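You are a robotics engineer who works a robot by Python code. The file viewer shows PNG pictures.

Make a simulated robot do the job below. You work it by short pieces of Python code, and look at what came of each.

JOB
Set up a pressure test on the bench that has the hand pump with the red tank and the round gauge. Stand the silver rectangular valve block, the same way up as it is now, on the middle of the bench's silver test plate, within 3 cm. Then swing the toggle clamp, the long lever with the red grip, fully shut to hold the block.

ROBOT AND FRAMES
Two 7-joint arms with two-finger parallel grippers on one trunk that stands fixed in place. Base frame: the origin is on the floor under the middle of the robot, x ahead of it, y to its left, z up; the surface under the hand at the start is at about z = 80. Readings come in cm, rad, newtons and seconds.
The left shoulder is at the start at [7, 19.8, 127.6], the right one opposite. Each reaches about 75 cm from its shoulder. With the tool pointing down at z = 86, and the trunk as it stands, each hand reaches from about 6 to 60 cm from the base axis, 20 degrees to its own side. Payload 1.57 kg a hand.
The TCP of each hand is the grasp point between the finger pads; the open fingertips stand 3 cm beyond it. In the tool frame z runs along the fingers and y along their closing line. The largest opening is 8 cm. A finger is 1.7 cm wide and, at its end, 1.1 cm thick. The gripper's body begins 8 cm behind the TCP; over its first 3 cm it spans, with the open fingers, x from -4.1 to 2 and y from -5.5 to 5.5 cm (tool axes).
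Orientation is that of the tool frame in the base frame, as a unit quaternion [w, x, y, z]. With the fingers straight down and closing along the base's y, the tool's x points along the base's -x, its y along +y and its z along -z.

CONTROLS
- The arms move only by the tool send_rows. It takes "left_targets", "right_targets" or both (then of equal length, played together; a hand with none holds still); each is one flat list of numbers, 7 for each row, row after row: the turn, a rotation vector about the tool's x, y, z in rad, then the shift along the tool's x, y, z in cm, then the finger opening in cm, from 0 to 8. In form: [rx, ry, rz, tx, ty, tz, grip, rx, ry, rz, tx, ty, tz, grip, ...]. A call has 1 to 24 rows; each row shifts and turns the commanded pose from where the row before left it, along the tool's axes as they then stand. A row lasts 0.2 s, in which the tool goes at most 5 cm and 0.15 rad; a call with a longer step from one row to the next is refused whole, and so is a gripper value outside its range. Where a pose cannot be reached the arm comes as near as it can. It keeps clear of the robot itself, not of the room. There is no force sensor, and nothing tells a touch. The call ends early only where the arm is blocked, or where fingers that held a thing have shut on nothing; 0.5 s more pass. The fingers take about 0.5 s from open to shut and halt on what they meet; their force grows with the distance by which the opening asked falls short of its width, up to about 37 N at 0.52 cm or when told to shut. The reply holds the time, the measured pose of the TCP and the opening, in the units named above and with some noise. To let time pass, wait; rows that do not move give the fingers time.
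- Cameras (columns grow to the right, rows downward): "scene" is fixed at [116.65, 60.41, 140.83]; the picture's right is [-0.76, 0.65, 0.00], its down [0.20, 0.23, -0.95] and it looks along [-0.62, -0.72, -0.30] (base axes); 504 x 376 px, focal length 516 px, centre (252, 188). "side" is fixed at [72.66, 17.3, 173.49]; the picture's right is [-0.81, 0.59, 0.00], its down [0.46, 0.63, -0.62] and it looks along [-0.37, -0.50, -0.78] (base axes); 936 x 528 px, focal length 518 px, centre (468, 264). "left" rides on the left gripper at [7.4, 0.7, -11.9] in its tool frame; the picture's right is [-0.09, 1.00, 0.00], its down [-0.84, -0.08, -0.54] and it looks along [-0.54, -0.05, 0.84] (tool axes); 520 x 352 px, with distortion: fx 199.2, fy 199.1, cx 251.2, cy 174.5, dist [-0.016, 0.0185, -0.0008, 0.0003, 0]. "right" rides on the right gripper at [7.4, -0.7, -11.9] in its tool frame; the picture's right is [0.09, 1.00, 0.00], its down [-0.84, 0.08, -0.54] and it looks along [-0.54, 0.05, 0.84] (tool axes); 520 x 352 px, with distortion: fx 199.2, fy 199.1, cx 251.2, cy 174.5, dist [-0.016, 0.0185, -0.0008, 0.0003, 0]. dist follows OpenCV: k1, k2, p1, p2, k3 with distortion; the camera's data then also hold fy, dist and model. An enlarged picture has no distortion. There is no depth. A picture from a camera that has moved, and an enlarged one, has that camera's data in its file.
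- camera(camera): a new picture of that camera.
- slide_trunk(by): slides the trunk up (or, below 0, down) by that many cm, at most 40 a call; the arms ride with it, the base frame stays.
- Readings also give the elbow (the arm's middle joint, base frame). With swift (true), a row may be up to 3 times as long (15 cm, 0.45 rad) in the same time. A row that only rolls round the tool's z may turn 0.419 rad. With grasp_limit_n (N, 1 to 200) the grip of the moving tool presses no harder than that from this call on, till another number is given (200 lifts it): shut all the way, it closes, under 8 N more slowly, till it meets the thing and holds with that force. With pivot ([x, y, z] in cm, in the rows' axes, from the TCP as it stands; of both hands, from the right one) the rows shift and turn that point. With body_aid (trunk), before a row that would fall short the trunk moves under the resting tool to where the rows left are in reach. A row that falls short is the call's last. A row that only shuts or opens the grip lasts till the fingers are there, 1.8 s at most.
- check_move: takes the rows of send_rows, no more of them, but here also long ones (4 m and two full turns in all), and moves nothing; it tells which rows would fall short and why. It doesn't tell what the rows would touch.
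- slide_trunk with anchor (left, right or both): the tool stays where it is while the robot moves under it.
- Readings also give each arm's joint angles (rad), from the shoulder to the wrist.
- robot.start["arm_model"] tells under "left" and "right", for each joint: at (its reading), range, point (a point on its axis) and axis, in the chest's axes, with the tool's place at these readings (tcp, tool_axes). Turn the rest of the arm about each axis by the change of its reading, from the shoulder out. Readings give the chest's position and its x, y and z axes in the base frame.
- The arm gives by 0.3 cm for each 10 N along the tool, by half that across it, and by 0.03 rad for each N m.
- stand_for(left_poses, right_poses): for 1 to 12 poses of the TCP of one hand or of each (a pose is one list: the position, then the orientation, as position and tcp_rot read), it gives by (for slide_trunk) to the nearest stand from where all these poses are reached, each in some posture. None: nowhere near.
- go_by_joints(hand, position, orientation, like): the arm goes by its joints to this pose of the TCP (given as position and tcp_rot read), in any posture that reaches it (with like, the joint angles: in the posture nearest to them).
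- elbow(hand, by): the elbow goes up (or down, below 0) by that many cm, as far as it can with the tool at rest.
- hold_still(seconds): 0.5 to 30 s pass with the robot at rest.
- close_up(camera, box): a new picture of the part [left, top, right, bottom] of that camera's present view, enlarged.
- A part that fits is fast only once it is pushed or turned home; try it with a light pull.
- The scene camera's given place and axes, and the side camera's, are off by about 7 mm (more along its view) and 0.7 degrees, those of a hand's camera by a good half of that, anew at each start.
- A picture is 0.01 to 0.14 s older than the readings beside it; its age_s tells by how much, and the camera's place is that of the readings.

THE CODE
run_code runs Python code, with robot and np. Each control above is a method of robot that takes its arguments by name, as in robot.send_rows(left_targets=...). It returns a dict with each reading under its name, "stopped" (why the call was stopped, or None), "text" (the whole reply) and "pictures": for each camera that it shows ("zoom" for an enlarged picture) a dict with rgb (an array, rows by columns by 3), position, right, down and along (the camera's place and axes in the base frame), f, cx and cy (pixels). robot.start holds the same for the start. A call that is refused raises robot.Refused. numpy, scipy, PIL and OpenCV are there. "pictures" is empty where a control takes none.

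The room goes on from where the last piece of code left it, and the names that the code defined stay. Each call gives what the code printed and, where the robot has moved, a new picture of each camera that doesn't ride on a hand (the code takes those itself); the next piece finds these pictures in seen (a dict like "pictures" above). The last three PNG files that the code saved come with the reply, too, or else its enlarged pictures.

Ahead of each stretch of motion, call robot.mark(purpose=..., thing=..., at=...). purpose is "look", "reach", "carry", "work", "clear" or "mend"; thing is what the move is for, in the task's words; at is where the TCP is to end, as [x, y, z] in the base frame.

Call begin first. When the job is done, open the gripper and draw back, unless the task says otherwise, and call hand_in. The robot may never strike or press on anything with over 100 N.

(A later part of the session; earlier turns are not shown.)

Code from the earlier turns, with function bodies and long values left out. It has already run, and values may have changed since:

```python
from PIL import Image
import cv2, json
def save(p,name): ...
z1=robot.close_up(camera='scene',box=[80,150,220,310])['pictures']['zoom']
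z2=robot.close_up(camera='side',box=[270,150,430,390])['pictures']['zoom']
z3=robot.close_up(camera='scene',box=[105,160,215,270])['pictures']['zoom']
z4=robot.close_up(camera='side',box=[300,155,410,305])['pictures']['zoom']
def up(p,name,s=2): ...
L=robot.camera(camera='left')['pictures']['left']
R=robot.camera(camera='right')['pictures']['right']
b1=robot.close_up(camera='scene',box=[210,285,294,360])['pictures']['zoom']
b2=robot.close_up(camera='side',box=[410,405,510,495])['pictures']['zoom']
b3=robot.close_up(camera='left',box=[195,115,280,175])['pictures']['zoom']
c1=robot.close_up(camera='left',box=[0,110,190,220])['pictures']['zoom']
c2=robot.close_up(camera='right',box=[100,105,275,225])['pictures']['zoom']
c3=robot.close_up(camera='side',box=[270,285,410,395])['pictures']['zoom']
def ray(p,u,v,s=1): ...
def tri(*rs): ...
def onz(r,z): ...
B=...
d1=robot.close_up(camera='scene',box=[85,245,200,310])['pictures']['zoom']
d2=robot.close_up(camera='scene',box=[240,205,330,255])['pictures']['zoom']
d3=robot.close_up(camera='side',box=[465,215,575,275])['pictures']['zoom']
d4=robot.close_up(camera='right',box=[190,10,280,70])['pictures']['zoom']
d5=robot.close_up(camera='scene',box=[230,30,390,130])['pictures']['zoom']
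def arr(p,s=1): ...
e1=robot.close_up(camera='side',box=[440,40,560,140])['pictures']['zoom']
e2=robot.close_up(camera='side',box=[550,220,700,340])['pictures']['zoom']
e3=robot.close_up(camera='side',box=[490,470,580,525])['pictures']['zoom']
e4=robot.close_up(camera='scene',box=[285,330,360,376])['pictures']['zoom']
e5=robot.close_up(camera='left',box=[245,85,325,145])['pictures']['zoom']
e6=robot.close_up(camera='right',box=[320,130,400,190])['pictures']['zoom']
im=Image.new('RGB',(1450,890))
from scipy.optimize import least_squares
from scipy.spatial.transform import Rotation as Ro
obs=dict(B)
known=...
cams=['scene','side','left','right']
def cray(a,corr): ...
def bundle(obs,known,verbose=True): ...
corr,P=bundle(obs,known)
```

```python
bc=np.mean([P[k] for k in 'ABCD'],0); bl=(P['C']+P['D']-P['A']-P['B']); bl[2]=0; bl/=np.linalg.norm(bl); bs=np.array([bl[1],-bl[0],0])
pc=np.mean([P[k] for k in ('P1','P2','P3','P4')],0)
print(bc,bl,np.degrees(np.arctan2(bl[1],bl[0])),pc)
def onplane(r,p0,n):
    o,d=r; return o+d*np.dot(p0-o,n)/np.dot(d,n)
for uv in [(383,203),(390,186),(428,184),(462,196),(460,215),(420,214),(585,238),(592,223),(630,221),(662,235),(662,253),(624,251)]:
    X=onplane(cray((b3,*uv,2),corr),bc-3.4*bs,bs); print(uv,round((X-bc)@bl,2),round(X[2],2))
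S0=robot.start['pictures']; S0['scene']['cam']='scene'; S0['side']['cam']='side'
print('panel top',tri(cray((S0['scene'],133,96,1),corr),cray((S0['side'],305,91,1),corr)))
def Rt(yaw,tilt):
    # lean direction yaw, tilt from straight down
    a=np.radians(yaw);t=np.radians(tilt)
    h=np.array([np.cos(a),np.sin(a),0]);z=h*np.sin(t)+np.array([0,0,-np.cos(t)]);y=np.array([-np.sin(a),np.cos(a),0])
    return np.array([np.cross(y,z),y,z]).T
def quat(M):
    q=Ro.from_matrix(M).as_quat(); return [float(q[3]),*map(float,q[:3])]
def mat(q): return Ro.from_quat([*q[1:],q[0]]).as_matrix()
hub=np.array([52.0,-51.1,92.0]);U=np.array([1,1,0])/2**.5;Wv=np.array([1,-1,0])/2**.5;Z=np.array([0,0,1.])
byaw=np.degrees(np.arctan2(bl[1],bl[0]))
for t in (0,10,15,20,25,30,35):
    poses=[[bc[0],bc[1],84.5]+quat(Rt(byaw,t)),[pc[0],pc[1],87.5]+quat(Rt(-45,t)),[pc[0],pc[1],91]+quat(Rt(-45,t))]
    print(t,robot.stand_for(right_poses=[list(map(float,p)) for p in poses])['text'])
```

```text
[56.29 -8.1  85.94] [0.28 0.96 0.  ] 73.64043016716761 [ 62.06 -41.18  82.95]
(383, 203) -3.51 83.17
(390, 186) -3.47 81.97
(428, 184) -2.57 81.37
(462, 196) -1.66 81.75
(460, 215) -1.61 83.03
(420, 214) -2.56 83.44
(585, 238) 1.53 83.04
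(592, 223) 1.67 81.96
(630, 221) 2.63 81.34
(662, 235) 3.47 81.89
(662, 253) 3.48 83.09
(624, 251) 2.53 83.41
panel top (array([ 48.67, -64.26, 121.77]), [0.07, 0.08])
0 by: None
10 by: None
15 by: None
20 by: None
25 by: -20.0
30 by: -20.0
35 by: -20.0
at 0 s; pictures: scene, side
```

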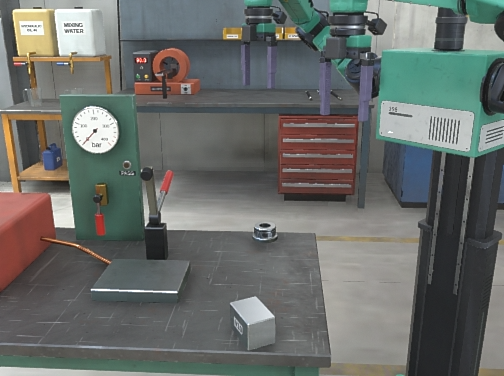

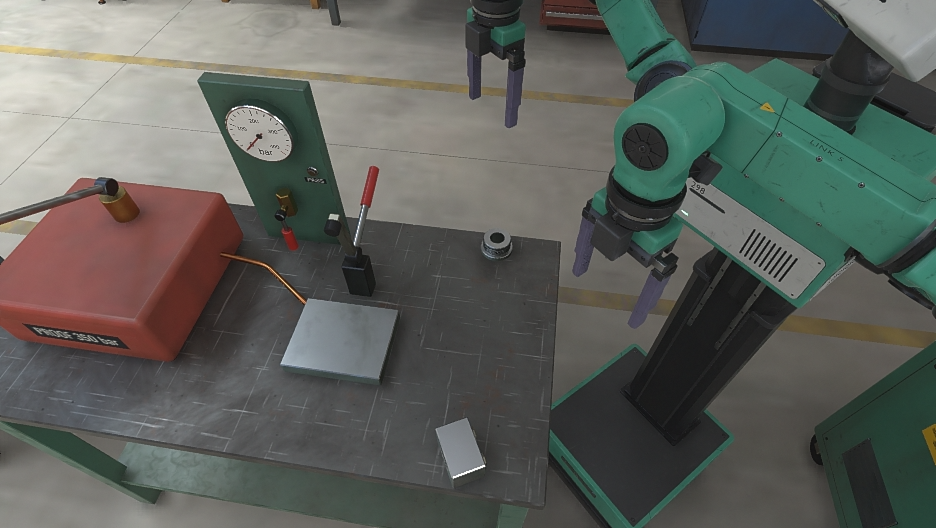

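```python
AM=robot.start['arm_model']['right']
pt=np.array(AM['point']);ax=np.array(AM['axis']);q0=np.array(AM['at']);rng=np.array(AM['range'])
T0=np.array(AM['tool_axes']).T
CH=np.array(robot.start['chest axes']).T; cp0=np.array(robot.start['chest position'])
def fk(q,dz=0):
    Rm=np.eye(3);t=np.zeros(3);pts=[]
    for i in range(7):
        pts.append(Rm@pt[i]+t)
        r=Ro.from_rotvec(ax[i]/np.linalg.norm(ax[i])*(q[i]-q0[i])).as_matrix()
        t=Rm@(pt[i]-r@pt[i])+t;Rm=Rm@r
    c=cp0+[0,0,dz]
    return CH@(Rm@np.array(AM['tcp'])+t)+c,CH@Rm@T0,[CH@p+c for p in pts]
def ik(p,M,qi,dz):
    def r(q):
        a,b,_=fk(q,dz)
        m=np.minimum(q-rng[:,0],rng[:,1]-q)
        return np.concatenate([a-p,20*Ro.from_matrix(b@M.T).as_rotvec(),0.15*(q-qi),0.3*np.maximum(0,0.3-m)])
    s=least_squares(r,np.clip(qi,rng[:,0]+1e-3,rng[:,1]-1e-3),bounds=(rng[:,0],rng[:,1]))
    return s.x,np.linalg.norm(s.fun[:6])
from scipy.spatial.transform import Slerp
def seg(a,b,n):
    s=Slerp([0,1],Ro.from_matrix([a[1],b[1]]))
    return [(a[0]+(b[0]-a[0])*k/n,s(k/n).as_matrix()) for k in range(1,n+1)]
def sim(wps,qi,dz,n=8):
    q=qi.copy();cur=fk(q,dz)[:2]
    for nm,w in wps:
        e=0
        for p,M in seg(cur,w,n):
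            q,er=ik(p,M,q,dz);e=max(e,er)
        cur=w;f=fk(q,dz);print(nm,w[0],'q',q,'err %.2f'%e,'elb',f[2][3],'wr',f[2][5])
    return q
tilt=30
Mg=Rt(byaw,tilt);pg=np.array([bc[0],bc[1],84.8])-1.2*bl
Mp=Rt(-45,tilt);pp=np.array([pc[0],pc[1],87.8])-1.2*Wv
def hpose(th,r=16,lean=0,sgn=1,back=0):
    a=np.radians(th);er=U*np.cos(a)+Z*np.sin(a);l=np.radians(lean)
    z=Wv*np.cos(l)-er*np.sin(l); x=sgn*(er*np.cos(l)+Wv*np.sin(l)); y=np.cross(z,x)
    return hub+r*er-back*z,np.array([x,y,z]).T
for dz in(-15,-20):
    print(dz)
    q=sim([('pre',(pg-10*Mg[:,2],Mg)),('g',(pg,Mg)),('lift',(pg+[0,0,7],Mg)),('over',(pp+[0,0,4],Mp)),('put',(pp,Mp)),('back',(pp-9*Mp[:,2],Mp))],q0,dz)
    for sgn in(1,-1):
        print('sgn',sgn)
        sim([('preh',hpose(161.5,sgn=sgn,back=10,lean=15)),('h',hpose(161.5,sgn=sgn,lean=15)),('h',hpose(125,sgn=sgn,lean=15)),('h',hpose(85,sgn=sgn,lean=15)),('out',hpose(85,sgn=sgn,lean=15,back=10))],q,dz)
```

```text
-15
pre [ 54.55 -14.05  93.46] q [-1.06  2.43  0.89  1.56  2.36 -0.87 -0.82] err 0.00 elb [ 25.5  -34.46 121.07] wr [ 51.59 -24.13 111.64]
g [55.96 -9.25 84.8 ] q [-1.15  2.57  0.77  1.64  2.3  -0.52 -0.73] err 2.57 elb [ 27.81 -31.82 119.72] wr [ 49.92 -20.11 103.85]
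lift [55.96 -9.25 91.8 ] q [-1.15  2.57  0.95  1.49  2.33 -0.81 -0.74] err 2.19 elb [ 27.82 -31.54 120.14] wr [ 52.85 -19.38 110.  ]
over [ 61.21 -40.33  91.8 ] q [-1.08  2.46  0.55  1.36  1.55 -0.89  1.45] err 0.00 elb [ 25.84 -34.53 120.14] wr [ 53.78 -32.9  109.98]
put [ 61.21 -40.33  87.8 ] q [-1.15  2.5   0.48  1.33  1.54 -0.78  1.52] err 0.00 elb [ 26.94 -33.67 118.83] wr [ 53.78 -32.9  105.98]
back [ 58.03 -37.15  95.59] q [-0.91  2.34  0.59  1.64  1.44 -1.05  1.57] err 0.00 elb [ 22.91 -36.69 122.16] wr [ 50.6  -29.72 113.78]
sgn 1
preh [ 32.71 -56.73  97.9 ] q [-0.15  2.32 -1.34  2.01 -0.92 -1.29  1.49] err 0.00 elb [  9.83 -39.99 127.34] wr [ 14.71 -46.04  99.62]
h [ 41.27 -61.83  97.08] q [-0.22  2.12 -1.04  1.64 -0.88 -0.98  1.46] err 0.00 elb [ 10.66 -42.34 123.15] wr [ 23.28 -51.14  98.8 ]
h [ 45.51 -57.59 105.11] q [ 0.01  2.37 -0.92  1.91 -0.48 -0.66  0.47] err 0.00 elb [  8.4  -38.92 128.89] wr [ 28.96 -45.45 109.56]
h [ 52.99 -50.11 107.94] q [-0.25  2.31 -0.3   2.    0.37 -0.97 -0.92] err 0.00 elb [ 13.5  -38.85 127.66] wr [ 38.98 -35.43 113.36]
out [ 46.32 -43.12 110.52] q [ 0.1   2.27 -0.39  2.42  0.44 -1.24 -1.05] err 0.00 elb [  7.9  -39.69 127.99] wr [ 32.31 -28.44 115.94]
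sgn -1
preh [ 32.71 -56.73  97.9 ] q [-0.8   0.28  0.82  2.22  0.17 -0.25  1.81] err 0.00 elb [ -8.51 -28.78  94.86] wr [ 14.72 -46.03  99.62]
h [ 41.27 -61.83  97.08] q [-0.45  0.54  0.68  1.85  0.17 -0.29  1.79] err 0.00 elb [ -0.03 -34.26  93.21] wr [ 23.29 -51.12  98.8 ]
h [ 45.51 -57.59 105.11] q [-0.54  0.93  0.64  2.03  0.06 -0.79  1.63] err 0.00 elb [  1.81 -40.8   99.7 ] wr [ 28.97 -45.44 109.55]
h [ 52.99 -50.11 107.94] q [-0.58  1.68  0.38  1.97  0.2  -1.22  1.63] err 0.00 elb [ 11.11 -44.56 114.29] wr [ 38.98 -35.43 113.34]
out [ 46.32 -43.12 110.52] q [-0.51  1.48  0.44  2.36  0.16 -1.56  1.47] err 0.00 elb [  8.61 -44.82 110.51] wr [ 32.31 -28.44 115.92]
-20
pre [ 54.55 -14.05  93.46] q [-0.98  2.42  0.94  1.55  2.38 -0.99 -0.78] err 0.00 elb [ 24.57 -34.67 117.56] wr [ 51.59 -24.13 111.64]
g [55.96 -9.25 84.8 ] q [-1.15  2.57  0.89  1.53  2.33 -0.73 -0.74] err 0.68 elb [ 27.83 -31.62 115.01] wr [ 52.12 -19.58 103.1 ]
lift [55.96 -9.25 91.8 ] q [-1.07  2.56  0.99  1.48  2.36 -0.92 -0.71] err 0.42 elb [ 27.   -31.68 116.93] wr [ 53.   -19.33 109.98]
over [ 61.21 -40.33  91.8 ] q [-1.    2.42  0.63  1.36  1.58 -1.01  1.37] err 0.00 elb [ 24.81 -35.05 116.49] wr [ 53.78 -32.9  109.98]
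put [ 61.21 -40.33  87.8 ] q [-1.06  2.44  0.58  1.36  1.55 -0.92  1.44] err 0.00 elb [ 25.58 -34.77 115.33] wr [ 53.78 -32.9  105.98]
back [ 58.03 -37.15  95.59] q [-0.86  2.31  0.71  1.61  1.48 -1.19  1.48] err 0.00 elb [ 22.05 -37.13 117.76] wr [ 50.6  -29.72 113.78]
sgn 1
preh [ 32.71 -56.73  97.9 ] q [-1.05  0.46  0.95  2.22 -0.19 -0.24 -0.7 ] err 0.00 elb [-10.94 -32.87  95.6 ] wr [ 14.72 -46.04  99.63]
h [ 41.27 -61.83  97.08] q [-0.68  0.75  0.76  1.88 -0.04 -0.31 -0.88] err 0.00 elb [ -2.3  -38.23  93.14] wr [ 23.28 -51.13  98.81]
h [ 45.51 -57.59 105.11] q [-0.86  1.12  0.95  2.06  0.21 -0.83 -1.38] err 0.00 elb [  1.14 -43.26 100.53] wr [ 28.96 -45.45 109.57]
h [ 52.99 -50.11 107.94] q [-0.86  1.66  0.83  1.97  0.3  -1.27 -1.69] err 0.00 elb [ 11.38 -44.53 109.01] wr [ 38.98 -35.43 113.36]
out [ 46.32 -43.12 110.52] q [-0.78  1.55  0.9   2.35  0.33 -1.6  -1.75] err 0.00 elb [  9.37 -44.85 107.63] wr [ 32.31 -28.44 115.94]
sgn -1
preh [ 32.71 -56.73  97.9 ] q [-0.79  0.33  0.95  2.34  0.38 -0.43  1.7 ] err 0.00 elb [ -8.16 -30.07  90.26] wr [ 14.72 -46.03  99.62]
h [ 41.27 -61.83  97.08] q [-0.46  0.61  0.76  1.95  0.29 -0.44  1.74] err 0.00 elb [  0.05 -35.78  89.41] wr [ 23.29 -51.12  98.8 ]
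h [ 45.51 -57.59 105.11] q [-0.56  1.03  0.76  2.06  0.23 -0.9   1.58] err 0.00 elb [  2.63 -42.22  97.  ] wr [ 28.97 -45.44 109.55]
h [ 52.99 -50.11 107.94] q [-0.65  1.68  0.61  1.97  0.31 -1.26  1.47] err 0.00 elb [ 11.27 -44.5  109.61] wr [ 38.98 -35.43 113.34]
out [ 46.32 -43.12 110.52] q [-0.56  1.55  0.68  2.35  0.33 -1.61  1.39] err 0.00 elb [  9.4  -44.84 107.51] wr [ 32.31 -28.44 115.92]
at 0 s; pictures: none, as the robot has not moved
```

```python
for dz in(-24,-27):
    print(dz)
    q=sim([('pre',(pg-10*Mg[:,2],Mg)),('g',(pg,Mg)),('lift',(pg+[0,0,7],Mg)),('over',(pp+[0,0,4],Mp)),('put',(pp,Mp)),('back',(pp-9*Mp[:,2],Mp))],q0,dz)
    for lean in(15,35):
        print('lean',lean)
        sim([('preh',hpose(161.5,back=10,lean=lean)),('h',hpose(161.5,lean=lean)),('h',hpose(125,lean=lean)),('h',hpose(85,lean=lean)),('out',hpose(85,lean=lean,back=10))],q,dz)
rs=np.random.RandomState(0)
for dz in (-20,):
    out=[]
    for i in range(40):
        q=rs.uniform(rng[:,0],rng[:,1])
        for k in range(3): q,e=ik(pg,Mg,q,dz)
        if e<0.05: out.append((np.min(np.minimum(q-rng[:,0],rng[:,1]-q)),q,fk(q,dz)[2][3]))
    for o in sorted(out,key=lambda o:-o[0]): print(round(o[0],2),o[1],o[2])
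```

```text
-24
pre [ 54.55 -14.05  93.46] q [-0.93  2.42  0.99  1.51  2.39 -1.09 -0.75] err 0.00 elb [ 24.06 -34.58 114.55] wr [ 51.59 -24.13 111.64]
g [55.96 -9.25 84.8 ] q [-1.12  2.57  0.96  1.49  2.35 -0.86 -0.73] err 0.00 elb [ 27.54 -31.52 111.92] wr [ 53.   -19.33 102.98]
lift [55.96 -9.25 91.8 ] q [-1.03  2.54  1.06  1.45  2.36 -1.03 -0.68] err 0.00 elb [ 26.45 -31.87 113.83] wr [ 53.   -19.33 109.98]
over [ 61.21 -40.33  91.8 ] q [-0.95  2.41  0.7   1.33  1.6  -1.11  1.3 ] err 0.00 elb [ 24.29 -35.15 113.34] wr [ 53.78 -32.9  109.98]
put [ 61.21 -40.33  87.8 ] q [-1.01  2.41  0.65  1.36  1.57 -1.02  1.37] err 0.00 elb [ 24.78 -35.2  112.3 ] wr [ 53.78 -32.9  105.98]
back [ 58.03 -37.15  95.59] q [-0.85  2.3   0.82  1.56  1.51 -1.3   1.4 ] err 0.00 elb [ 21.78 -37.15 114.11] wr [ 50.6  -29.72 113.78]
lean 15
preh [ 32.71 -56.73  97.9 ] q [-1.07  0.49  1.08  2.34  0.15 -0.37 -0.95] err 0.00 elb [-10.85 -33.67  92.39] wr [ 14.72 -46.04  99.63]
h [ 41.27 -61.83  97.08] q [-0.67  0.78  0.86  1.97  0.22 -0.44 -1.1 ] err 0.00 elb [ -1.81 -38.92  89.75] wr [ 23.28 -51.14  98.81]
h [ 45.51 -57.59 105.11] q [-0.86  1.17  1.06  2.07  0.36 -0.91 -1.48] err 0.00 elb [  2.11 -43.79  97.67] wr [ 28.96 -45.45 109.57]
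h [ 52.99 -50.11 107.94] q [-0.86  1.69  0.96  1.94  0.4  -1.31 -1.8 ] err 0.00 elb [ 11.95 -44.35 105.86] wr [ 38.98 -35.43 113.36]
out [ 46.32 -43.12 110.52] q [-0.77  1.61  1.03  2.31  0.45 -1.64 -1.82] err 0.00 elb [ 10.29 -44.7  105.04] wr [ 32.31 -28.44 115.94]
lean 35
preh [ 31.63 -59.88  98.9 ] q [-0.77  0.58  1.45  2.11  1.58 -0.86 -2.22] err 0.00 elb [ -6.28 -35.88  89.43] wr [ 11.39 -55.8  102.73]
h [ 41.27 -61.83  97.08] q [-0.69  0.86  1.15  1.88  1.41 -0.63 -2.11] err 0.00 elb [ -1.39 -40.43  91.81] wr [ 21.03 -57.75 100.91]
h [ 45.51 -57.59 105.11] q [-0.8   1.26  1.27  1.94  1.03 -1.08 -1.95] err 0.00 elb [  3.83 -44.44  99.49] wr [ 28.47 -50.32 114.98]
h [ 52.99 -50.11 107.94] q [-0.86  1.85  1.13  1.75  0.89 -1.47 -2.01] err 0.00 elb [ 14.74 -43.14 108.82] wr [ 41.57 -37.21 119.95]
out [ 47.55 -43.97 113.65] q [-0.69  1.86  1.21  1.97  1.   -1.76 -1.97] err 0.00 elb [ 13.74 -43.07 110.33] wr [ 36.14 -31.06 125.66]
-27
pre [ 54.55 -14.05  93.46] q [-0.9   2.43  1.04  1.47  2.4  -1.17 -0.73] err 0.00 elb [ 23.83 -34.36 112.18] wr [ 51.59 -24.13 111.64]
g [55.96 -9.25 84.8 ] q [-1.07  2.55  1.    1.48  2.35 -0.93 -0.71] err 0.00 elb [ 27.01 -31.75 109.83] wr [ 53.   -19.33 102.98]
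lift [55.96 -9.25 91.8 ] q [-1.01  2.54  1.12  1.42  2.35 -1.11 -0.66] err 0.00 elb [ 26.19 -31.82 111.38] wr [ 53.   -19.33 109.98]
over [ 61.21 -40.33  91.8 ] q [-0.93  2.41  0.76  1.29  1.61 -1.19  1.25] err 0.00 elb [ 24.1  -35.03 110.84] wr [ 53.78 -32.9  109.98]
put [ 61.21 -40.33  87.8 ] q [-0.98  2.4   0.71  1.34  1.58 -1.1   1.32] err 0.00 elb [ 24.37 -35.36 109.85] wr [ 53.78 -32.9  105.98]
back [ 58.03 -37.15  95.59] q [-0.85  2.3   0.9   1.51  1.52 -1.38  1.35] err 0.00 elb [ 21.82 -36.94 111.38] wr [ 50.6  -29.72 113.78]
lean 15
preh [ 32.71 -56.73  97.9 ] q [-1.02  0.51  1.18  2.39  0.39 -0.49 -1.14] err 0.00 elb [-10.1  -34.3   89.01] wr [ 14.72 -46.04  99.63]
h [ 41.27 -61.83  97.08] q [-0.68  0.83  0.93  2.01  0.33 -0.52 -1.16] err 0.00 elb [ -1.47 -39.75  87.74] wr [ 23.28 -51.14  98.81]
h [ 45.51 -57.59 105.11] q [-0.85  1.22  1.15  2.06  0.46 -0.97 -1.54] err 0.00 elb [  3.   -44.18  95.69] wr [ 28.96 -45.45 109.57]
h [ 52.99 -50.11 107.94] q [-0.86  1.73  1.04  1.91  0.46 -1.34 -1.87] err 0.00 elb [ 12.56 -44.13 103.66] wr [ 38.98 -35.43 113.36]
out [ 46.32 -43.12 110.52] q [-0.76  1.66  1.12  2.26  0.53 -1.67 -1.88] err 0.00 elb [ 11.07 -44.48 103.23] wr [ 32.31 -28.44 115.94]
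lean 35
preh [ 31.63 -59.88  98.9 ] q [-0.74  0.64  1.51  2.11  1.56 -0.93 -2.15] err 0.00 elb [ -5.38 -36.98  86.91] wr [ 11.39 -55.8  102.73]
h [ 41.27 -61.83  97.08] q [-0.7   0.91  1.21  1.89  1.4  -0.69 -2.05] err 0.00 elb [ -0.92 -41.09  89.68] wr [ 21.03 -57.75 100.91]
h [ 45.51 -57.59 105.11] q [-0.8   1.33  1.34  1.89  1.08 -1.14 -1.97] err 0.00 elb [  4.9  -44.73  97.78] wr [ 28.47 -50.32 114.98]
h [ 52.99 -50.11 107.94] q [-0.86  1.9   1.21  1.68  0.92 -1.51 -2.08] err 0.00 elb [ 15.56 -42.61 106.78] wr [ 41.57 -37.21 119.95]
out [ 47.55 -43.97 113.65] q [-0.65  1.93  1.23  1.88  1.04 -1.79 -2.02] err 0.00 elb [ 14.4  -42.35 108.87] wr [ 36.14 -31.06 125.66]
0.85 [ 1.6   0.71 -1.72  1.53  1.88 -0.99 -0.57] [ 27.62 -34.04 107.89]
0.63 [ 1.06  0.61 -0.96  1.53  1.4  -1.38 -0.54] [ 26.63 -32.31  98.31]
0.63 [ 1.63  0.66 -1.94  1.12 -0.91  0.99  2.08] [ 28.2  -33.16 107.8 ]
0.62 [ 1.63  0.66 -1.94  1.12 -0.9   0.98  2.08] [ 28.21 -33.15 107.85]
0.6 [ 1.64  0.66 -1.97  1.13 -0.88  0.98  2.07] [ 28.22 -33.12 108.09]
0.58 [ 1.65  0.66 -1.99  1.13 -0.87  0.97  2.07] [ 28.24 -33.09 108.24]
0.5 [ 0.93  0.51 -0.75  1.53  1.25 -1.51 -0.57] [ 26.36 -30.31  95.64]
0.44 [ 0.88  0.45 -0.66  1.52  1.18 -1.57 -0.6 ] [ 26.25 -29.17  94.56]
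0.37 [ 1.94  0.56 -2.19  1.47  2.32 -0.78 -0.75] [ 28.3  -31.26 114.15]
0.35 [ 0.82  0.35 -0.53  1.51  1.05 -1.66 -0.64] [ 26.09 -27.03  93.06]
0.3 [ 1.8   0.61 -2.27  1.17 -0.62  0.87  1.97] [ 28.43 -32.38 110.86]
0.29 [ 1.81  0.61 -2.28  1.17 -0.6   0.87  1.96] [ 28.44 -32.33 110.98]
0.25 [ 1.83  0.6  -2.32  1.18 -0.56  0.86  1.95] [ 28.46 -32.17 111.39]
0.12 [ 0.75 -0.04 -0.13  1.43  0.57 -1.89 -0.89] [ 25.93 -18.54  91.24]
0.07 [ 0.78 -0.2   0.04  1.38  0.34 -1.94 -1.03] [ 26.05 -14.99  92.06]
at 0 s; pictures: none, as the robot has not moved
```

```python
def hpose(th,r=16,mix=40,sgn=1,back=0,lean=0):
    a=np.radians(th);er=U*np.cos(a)+Z*np.sin(a);et=U*np.sin(a)-Z*np.cos(a);m=np.radians(mix)
    z=Wv*np.cos(m)-et*np.sin(m); x=sgn*er; y=np.cross(z,x)
    return hub+r*er-back*z,np.array([x,y,z]).T
for dz in(-15,-18):
    print(dz)
    qpre=np.array([1.7,.75,-1.7,1.55,1.9,-1.2,-.6])
    qpre,e=ik(pg-11*Mg[:,2],Mg,qpre,dz);print(qpre,e)
    for s in np.linspace(0,1,6):
        f=fk(q0+(qpre-q0)*s,dz);print(f[0],f[2][5],f[2][3])
    q=sim([('g',(pg,Mg)),('lift',(pg+[0,0,7],Mg)),('over',(pp+[0,0,4],Mp)),('put',(pp,Mp)),('back',(pp-9*Mp[:,2],Mp))],qpre,dz)
    for sgn in(1,-1):
        print('sgn',sgn)
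        sim([('preh',hpose(161.5,back=9,sgn=sgn)),('h',hpose(161.5,sgn=sgn)),('h',hpose(125,sgn=sgn)),('h',hpose(85,sgn=sgn)),('out',hpose(85,sgn=sgn,back=10))],q,dz)
```

```text
-15
[ 1.69  0.89 -1.67  1.62  1.94 -1.12 -0.63] 0.0003747691497558435
[ 28.83 -36.2  113.25] [ 28.8  -36.19 134.25] [  2.   -42.14 123.11]
[ 34.3  -35.42 108.64] [ 32.22 -41.75 128.55] [  4.71 -44.33 117.79]
[ 40.43 -31.77 104.25] [ 37.59 -42.26 122.22] [  9.26 -44.83 113.78]
[ 46.11 -25.84 100.39] [ 43.48 -38.25 117.13] [ 14.78 -43.69 111.79]
[ 50.64 -19.34  97.05] [ 48.32 -31.57 113.96] [ 20.24 -41.12 112.06]
[ 54.41 -14.53  94.33] [ 51.45 -24.61 112.51] [ 24.71 -37.47 114.36]
g [55.96 -9.25 84.8 ] q [ 1.51  0.68 -1.74  1.48  1.84 -0.9  -0.61] err 0.00 elb [ 27.98 -33.39 110.79] wr [ 53.   -19.33 102.98]
lift [55.96 -9.25 91.8 ] q [ 1.63  0.72 -1.69  1.54  1.89 -1.03 -0.56] err 0.00 elb [ 27.5  -34.2  113.58] wr [ 53.   -19.33 109.98]
over [ 61.21 -40.33  91.8 ] q [ 1.66  0.89 -1.88  1.34  1.15 -1.2   1.37] err 0.00 elb [ 24.62 -37.64 113.25] wr [ 53.78 -32.9  109.98]
put [ 61.21 -40.33  87.8 ] q [ 1.58  0.87 -1.91  1.31  1.12 -1.11  1.41] err 0.00 elb [ 24.98 -37.27 111.83] wr [ 53.78 -32.9  105.98]
back [ 58.03 -37.15  95.59] q [ 1.75  1.   -1.86  1.62  1.13 -1.36  1.48] err 0.00 elb [ 22.52 -39.42 114.6 ] wr [ 50.6  -29.72 113.78]
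sgn 1
preh [ 37.69 -55.66 102.56] q [ 1.84  1.96 -1.86  2.26  0.57 -1.43 -0.57] err 0.00 elb [  0.45 -43.99 109.97] wr [ 29.35 -41.26 115.37]
h [ 41.27 -61.83  97.08] q [ 1.79  1.82 -1.99  1.91  0.52 -1.14 -0.52] err 0.00 elb [  3.57 -44.68 110.68] wr [ 32.92 -47.43 109.88]
h [ 45.51 -57.59 105.11] q [ 1.79  1.43 -1.97  1.8   0.4  -1.67 -0.84] err 0.00 elb [ 13.1  -44.19 112.89] wr [ 41.96 -38.4  112.86]
h [ 52.99 -50.11 107.94] q [ 1.81  0.89 -2.29  1.44  0.36 -1.9  -1.13] err 0.00 elb [ 24.21 -37.91 114.86] wr [ 51.13 -29.23 106.77]
out [ 52.1  -40.17 107.38] q [ 2.03  0.59 -2.57  1.62  0.82 -2.01 -0.87] err 1.28 elb [ 27.35 -32.39 120.07] wr [ 50.69 -19.67 106.99]
sgn -1
preh [ 37.69 -55.66 102.56] q [ 1.82  1.95 -1.84  2.26  0.58 -1.42  2.57] err 0.00 elb [  0.42 -44.01 110.2 ] wr [ 29.36 -41.24 115.36]
h [ 41.27 -61.83  97.08] q [ 1.77  1.82 -1.97  1.91  0.52 -1.14  2.63] err 0.00 elb [  3.58 -44.69 110.83] wr [ 32.93 -47.42 109.87]
h [ 45.51 -57.59 105.11] q [ 1.77  1.43 -1.95  1.8   0.39 -1.68  2.3 ] err 0.00 elb [ 13.1  -44.19 112.81] wr [ 41.96 -38.39 112.84]
h [ 52.99 -50.11 107.94] q [ 1.8   0.89 -2.28  1.44  0.36 -1.9   2.01] err 0.00 elb [ 24.2  -37.93 114.79] wr [ 51.12 -29.23 106.75]
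out [ 52.1  -40.17 107.38] q [ 2.03  0.59 -2.57  1.62  0.82 -2.01  2.27] err 1.28 elb [ 27.35 -32.39 120.06] wr [ 50.68 -19.67 106.97]
-18
[ 1.74  0.89 -1.64  1.61  1.97 -1.18 -0.61] 0.0002842627940248879
[ 28.83 -36.2  110.25] [ 28.8  -36.19 131.25] [  2.   -42.14 120.11]
[ 34.12 -35.42 106.03] [ 32.01 -41.75 125.94] [  4.66 -44.33 114.77]
[ 40.16 -31.79 102.16] [ 37.31 -42.3  120.12] [  9.24 -44.83 110.84]
[ 45.86 -25.89  98.96] [ 43.27 -38.35 115.67] [ 14.82 -43.68 109.07]
[ 50.49 -19.4   96.33] [ 48.23 -31.68 113.22] [ 20.28 -41.1  109.66]
[ 54.41 -14.53  94.33] [ 51.45 -24.61 112.51] [ 24.63 -37.42 112.35]
g [55.96 -9.25 84.8 ] q [ 1.56  0.7  -1.72  1.51  1.86 -0.96 -0.58] err 0.00 elb [ 27.75 -33.85 109.02] wr [ 53.   -19.33 102.98]
lift [55.96 -9.25 91.8 ] q [ 1.69  0.72 -1.67  1.54  1.92 -1.09 -0.54] err 0.00 elb [ 27.36 -34.28 111.69] wr [ 53.   -19.33 109.98]
over [ 61.21 -40.33  91.8 ] q [ 1.73  0.9  -1.89  1.35  1.19 -1.25  1.34] err 0.00 elb [ 24.48 -37.69 111.5 ] wr [ 53.78 -32.9  109.98]
put [ 61.21 -40.33  87.8 ] q [ 1.65  0.89 -1.92  1.33  1.16 -1.17  1.39] err 0.00 elb [ 24.72 -37.54 110.14] wr [ 53.78 -32.9  105.98]
back [ 58.03 -37.15  95.59] q [ 1.82  0.99 -1.86  1.61  1.18 -1.41  1.44] err 0.00 elb [ 22.47 -39.29 112.8 ] wr [ 50.6  -29.72 113.78]
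sgn 1
preh [ 37.69 -55.66 102.56] q [ 1.96  1.93 -1.84  2.25  0.63 -1.52 -0.66] err 0.00 elb [  1.31 -44.15 106.51] wr [ 29.35 -41.26 115.37]
h [ 41.27 -61.83  97.08] q [ 1.9   1.82 -1.98  1.93  0.57 -1.22 -0.62] err 0.00 elb [  3.64 -44.66 107.34] wr [ 32.92 -47.43 109.88]
h [ 45.51 -57.59 105.11] q [ 1.88  1.42 -1.98  1.8   0.42 -1.7  -0.91] err 0.00 elb [ 13.17 -44.16 110.48] wr [ 41.96 -38.4  112.86]
h [ 52.99 -50.11 107.94] q [ 1.88  0.9  -2.29  1.46  0.36 -1.9  -1.19] err 0.00 elb [ 23.8  -38.1  113.09] wr [ 51.13 -29.23 106.77]
out [ 52.1  -40.17 107.38] q [ 2.11  0.6  -2.57  1.64  0.82 -2.01 -0.93] err 1.34 elb [ 26.59 -32.62 118.55] wr [ 50.65 -19.69 107.07]
sgn -1
preh [ 37.69 -55.66 102.56] q [ 1.92  1.93 -1.81  2.25  0.64 -1.51  2.49] err 0.00 elb [  1.22 -44.17 106.83] wr [ 29.36 -41.24 115.36]
h [ 41.27 -61.83  97.08] q [ 1.86  1.82 -1.95  1.93  0.58 -1.21  2.53] err 0.00 elb [  3.63 -44.68 107.57] wr [ 32.93 -47.42 109.87]
h [ 45.51 -57.59 105.11] q [ 1.85  1.42 -1.94  1.8   0.42 -1.71  2.23] err 0.00 elb [ 13.19 -44.16 110.35] wr [ 41.96 -38.39 112.84]
h [ 52.99 -50.11 107.94] q [ 1.88  0.9  -2.29  1.46  0.36 -1.9   1.95] err 0.00 elb [ 23.79 -38.12 113.03] wr [ 51.12 -29.23 106.75]
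out [ 52.1  -40.17 107.38] q [ 2.1   0.6  -2.57  1.64  0.82 -2.01  2.21] err 1.34 elb [ 26.6  -32.63 118.54] wr [ 50.64 -19.7  107.05]
at 0 s; pictures: none, as the robot has not moved
```

```python
fl=lambda v:[float(a) for a in v]
def show(r):
    global last; last=r
    print(r['stopped'],r['right_position'],r['right_tcp_rot'],r['right_grip_width'],r['right_joint angles'],r['right_elbow'],r['chest position'])
ppre=pg-11*Mg[:,2]
robot.mark(purpose='reach',thing='silver rectangular valve block',at=fl(pg))
show(robot.slide_trunk(by=-15))
show(robot.go_by_joints(hand='right',position=fl(ppre),orientation=quat(Mg),like=[1.69,0.89,-1.67,1.62,1.94,-1.12,-0.63]))
print(ppre,quat(Mg))
def proj(p,X,corr):
    M=np.array([p['right'],p['down'],p['along']]).T;c=corr[p['cam']]
    d=Ro.from_rotvec(c[:3]).inv().apply(M.T@(np.array(X)-p['position'])-c[3:])
    x,y=d[0]/d[2],d[1]/d[2]
    if p.get('dist') is not None:
        k=p['dist'];r2=x*x+y*y;s=1+k[0]*r2+k[1]*r2*r2
        x,y=x*s+2*k[2]*x*y+k[3]*(r2+2*x*x),y*s+k[2]*(r2+2*y*y)+2*k[3]*x*y
    return np.array([p['cx']+p['f']*x,p['cy']+p['f']*y])
def overlay(p,pts,name,s=2):
    im=np.array(arr(p,s))
    for X in pts:
        u,v=(proj(p,X,corr)+.5)*s-.5; cv2.circle(im,(int(round(u)),int(round(v))),3,(255,0,0),-1)
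    Image.fromarray(im).save(name)
g1=robot.close_up(camera='right',box=[150,70,370,220])['pictures']['zoom'];g1['cam']='right'
overlay(g1,[P[k] for k in 'ABCD'],'g1.png')
```

```text
None [29.14, -36.35, 113.13] [-0.001, -0.002, 1.0, 0.001] 8.01 [0.67, 2.046, -0.021, 2.121, 2.29, -1.908, 0.503] [1.95, -42.15, 123.08] [0.25, -0.05, 112.43]
None [54.39, -14.52, 94.38] [0.209, -0.575, 0.775, 0.157] 8.01 [1.63, 0.909, -1.593, 1.656, 1.895, -1.143, -0.593] [24.31, -37.95, 113.45] [0.36, -0.18, 112.51]
[ 54.41 -14.53  94.33] [0.20718981519104676, -0.5788852157734181, 0.7732429171037927, 0.15511182607680357]
at 6 s; pictures: scene, side, g1.png
```

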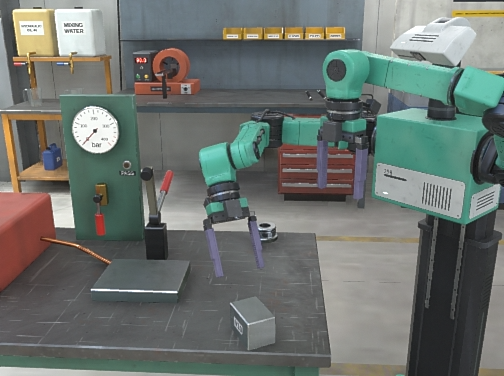

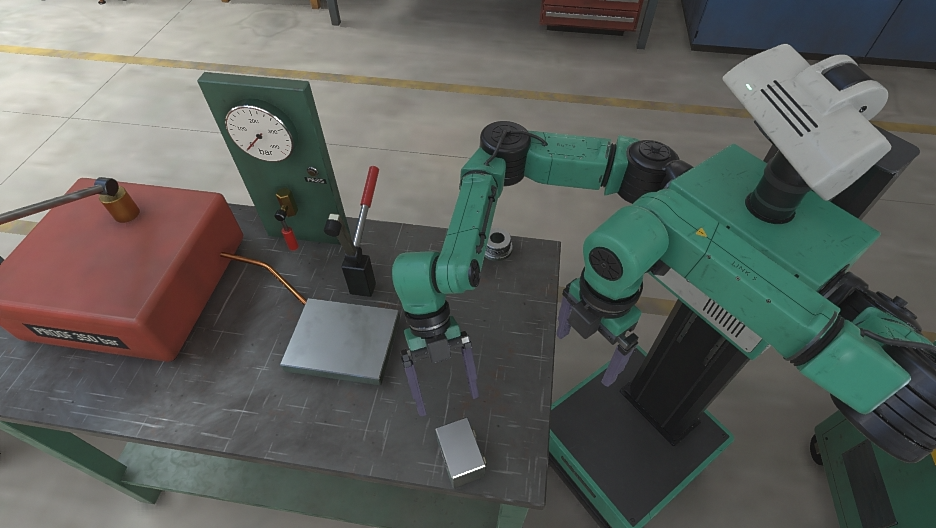

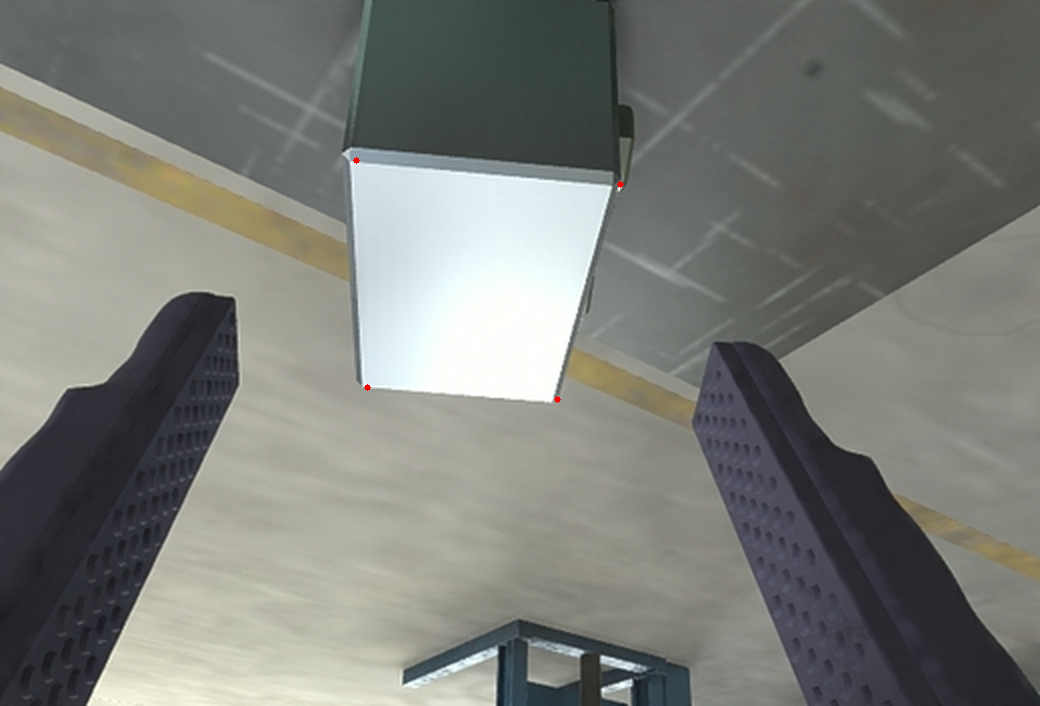

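```python
def rows(cur,path,grips):
    out=[];p,M=cur
    if np.isscalar(grips): grips=[grips]*len(path)
    for (p2,M2),g in zip(path,grips):
        out+=fl(Ro.from_matrix(M.T@M2).as_rotvec())+fl(M.T@(p2-p))+[float(g)];p,M=p2,M2
    return out
def ease(a,b,ss):
    s=Slerp([0,1],Ro.from_matrix([a[1],b[1]]))
    return [(a[0]+(b[0]-a[0])*k,s(k).as_matrix()) for k in ss]
def meas(): return np.array(last['right_position']),mat(last['right_tcp_rot'])
pg=pg+0.08*bs
cur=(ppre,Mg)
path=ease(cur,(pg,Mg),[.12,.32,.54,.74,.88,.96,1])
rw=rows(cur,path,8)
print(robot.check_move(right_targets=rw)['text'])
show(robot.send_rows(right_targets=rw));print(pg)
if last['stopped'] is None and np.linalg.norm(meas()[0]-pg)<0.4:
    show(robot.send_rows(right_targets=[0,0,0,0,0,0,0]))
cur=(pg,Mg)
g2=robot.close_up(camera='side',box=[400,380,520,495])['pictures']['zoom'];g2['cam']='side';save(g2,'g2.png')
g3=robot.camera(camera='right')['pictures']['right'];g3['cam']='right';overlay(g3,[P[k] for k in 'ABCD'],'g3.png')
```

```text
every row is in reach
None [56.03, -9.16, 84.58] [0.208, -0.578, 0.774, 0.155] 8.01 [1.457, 0.7, -1.676, 1.506, 1.775, -0.929, -0.581] [27.44, -33.76, 109.83] [0.38, -0.16, 112.56]
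[56.03 -9.27 84.8 ]
None [56.04, -9.12, 84.58] [0.206, -0.578, 0.774, 0.157] 6.55 [1.456, 0.698, -1.672, 1.501, 1.78, -0.934, -0.585] [27.81, -34.09, 109.79] [0.21, -0.15, 112.58]
at 9 s; pictures: scene, side, g2.png, g3.png
```

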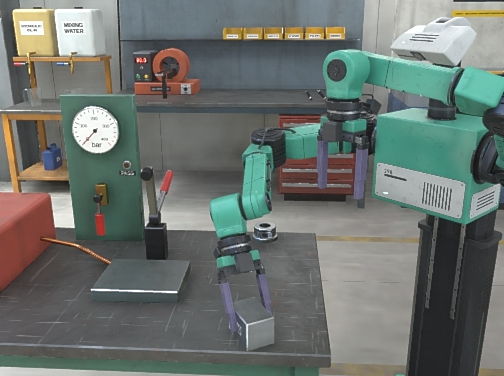

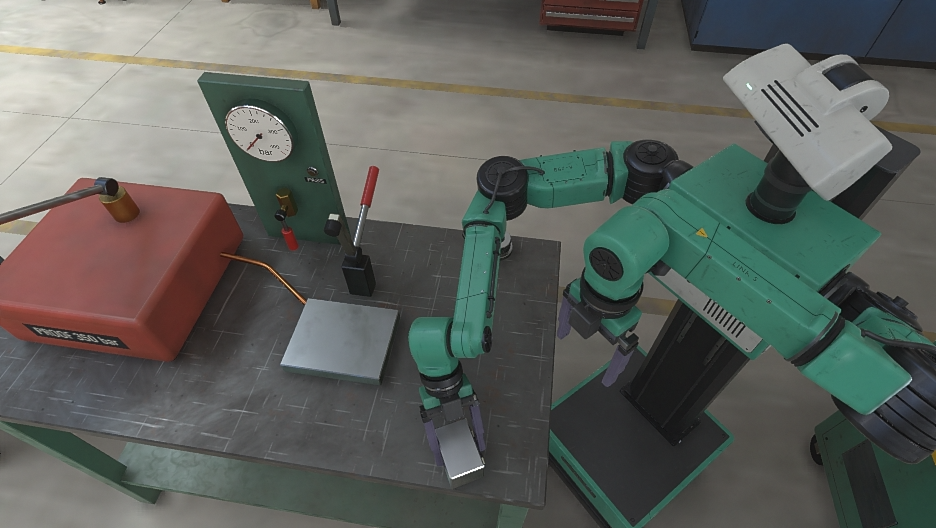

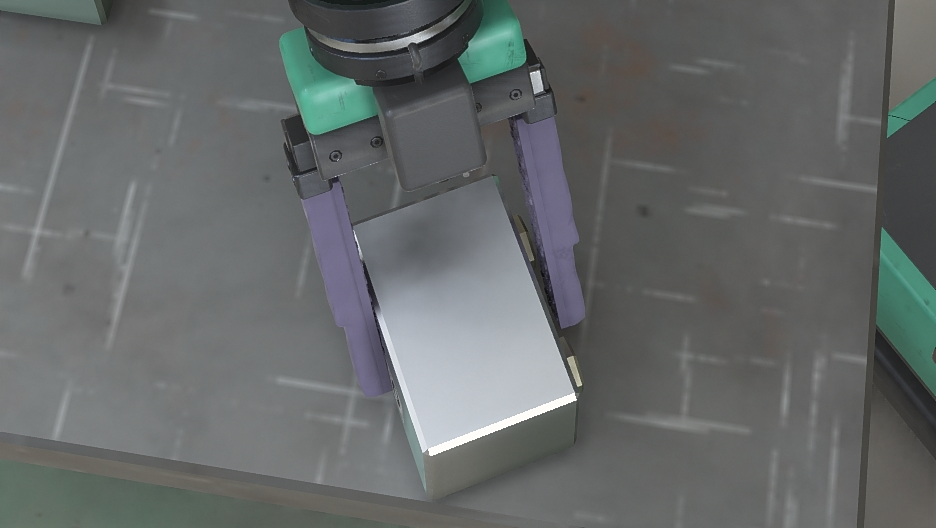

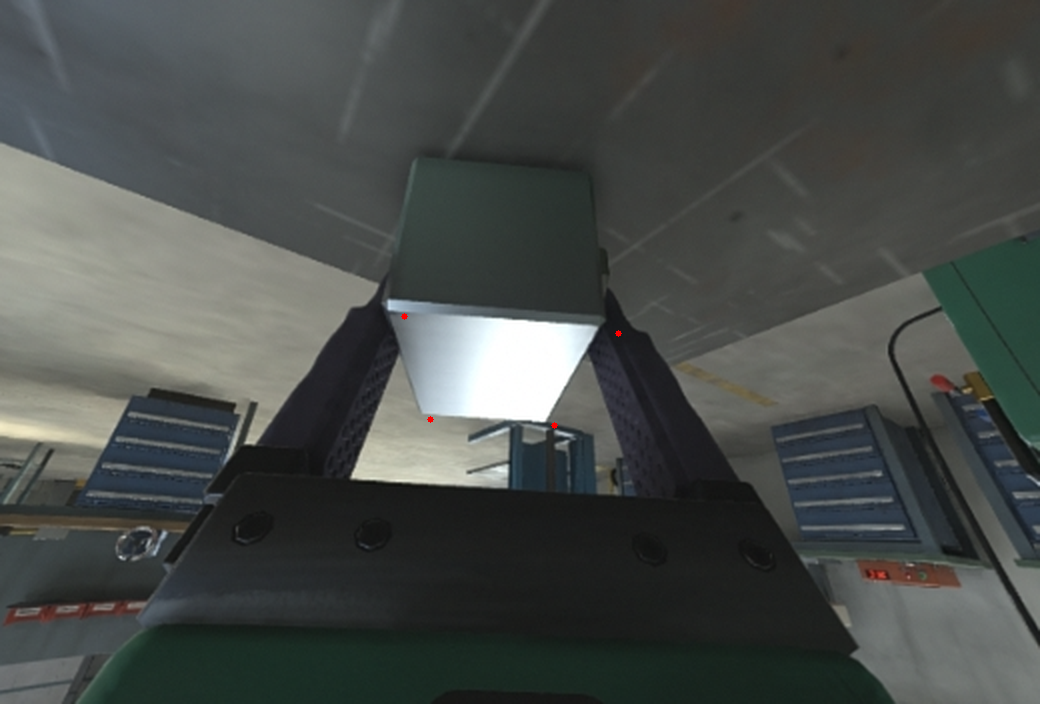

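```python
g4=robot.close_up(camera='side',box=[430,415,505,490])['pictures']['zoom'];g4['cam']='side';overlay(g4,[P[k] for k in 'ABCD'],'g4.png',1)
r=robot.close_up(camera='right',box=[265,105,345,185]);g5=r['pictures']['zoom'];g5['cam']='right';up(g5,'g5.png')
g6=robot.close_up(camera='scene',box=[210,285,294,360])['pictures']['zoom'];g6['cam']='scene';overlay(g6,[P[k] for k in 'ABCD'],'g6.png')
print(r.get('right_grip_width'))
```

```text
None
at 9 s; pictures: g4.png, g5.png, g6.png
```

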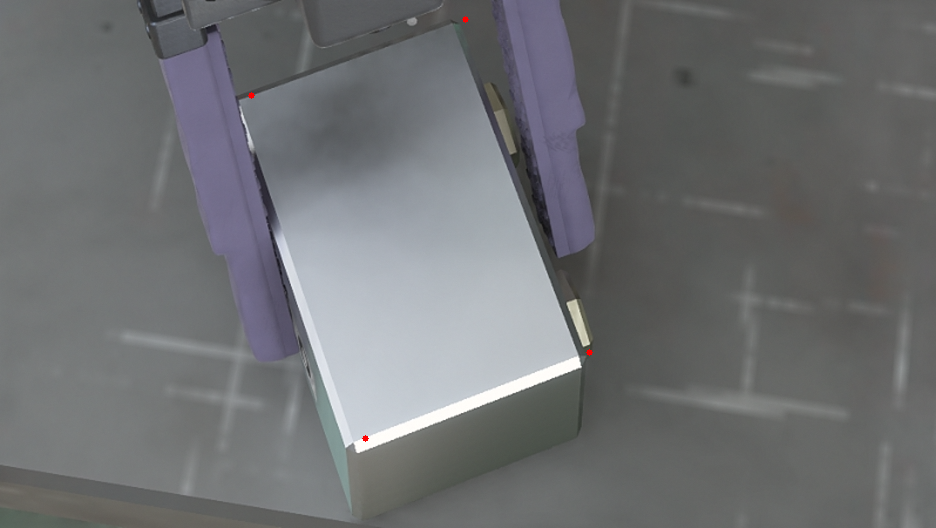

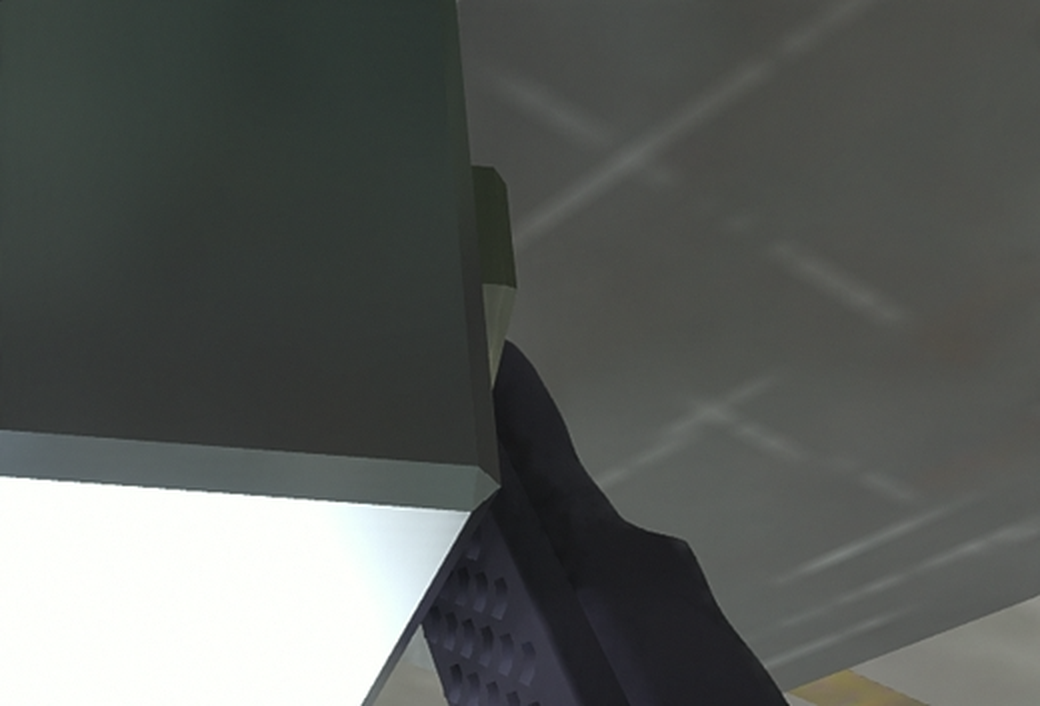

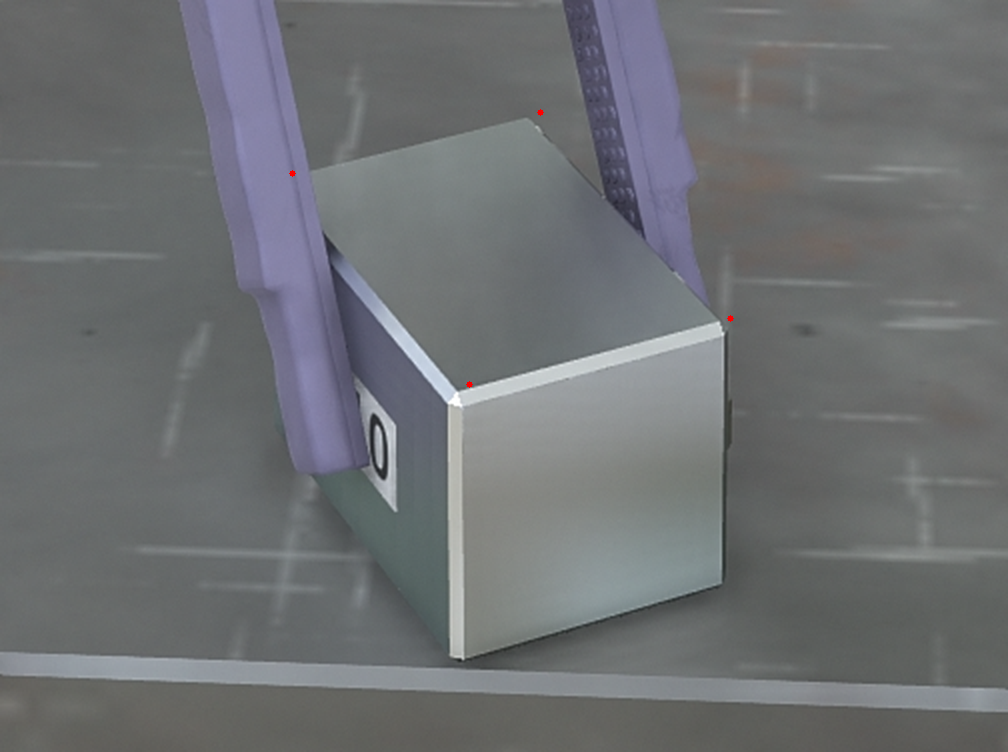

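```python
bc2=np.mean([onz(cray((g4,*uv,1),corr),85.94) for uv in [(453,24),(580,357),(355,443),(241,100)]],0)
pgm,Mgm=meas()
off=Mg.T@(bc2-pgm);print(bc2,off)
pp=np.array([pc[0],pc[1],bc2[2]+3.0])-Mp@off;print(pp)
robot.mark(purpose='carry',thing='silver rectangular valve block',at=fl(pp))
lift=(pg+np.array([0,-1,5.5]),Mg)
show(robot.send_rows(right_targets=rows(cur,ease(cur,lift,[.08,.28,.58,.85,1]),0)));cur=lift;print(lift[0])
g7=robot.camera(camera='right')['pictures']['right'];g7['cam']='right';up(g7,'g7.png')
g8=robot.close_up(camera='scene',box=[190,240,320,360])['pictures']['zoom'];up(g8,'g8.png')
```

```text
[56.56 -8.14 85.94] [-1.62 -0.23 -0.63]
[ 61.45 -40.25  87.58]
None [56.17, -10.32, 90.24] [0.205, -0.577, 0.774, 0.157] 6.55 [1.539, 0.757, -1.607, 1.56, 1.817, -1.058, -0.555] [26.98, -34.9, 111.83] [0.27, -0.08, 112.52]
[ 56.03 -10.27  90.3 ]
at 10 s; pictures: scene, side, g7.png, g8.png
```

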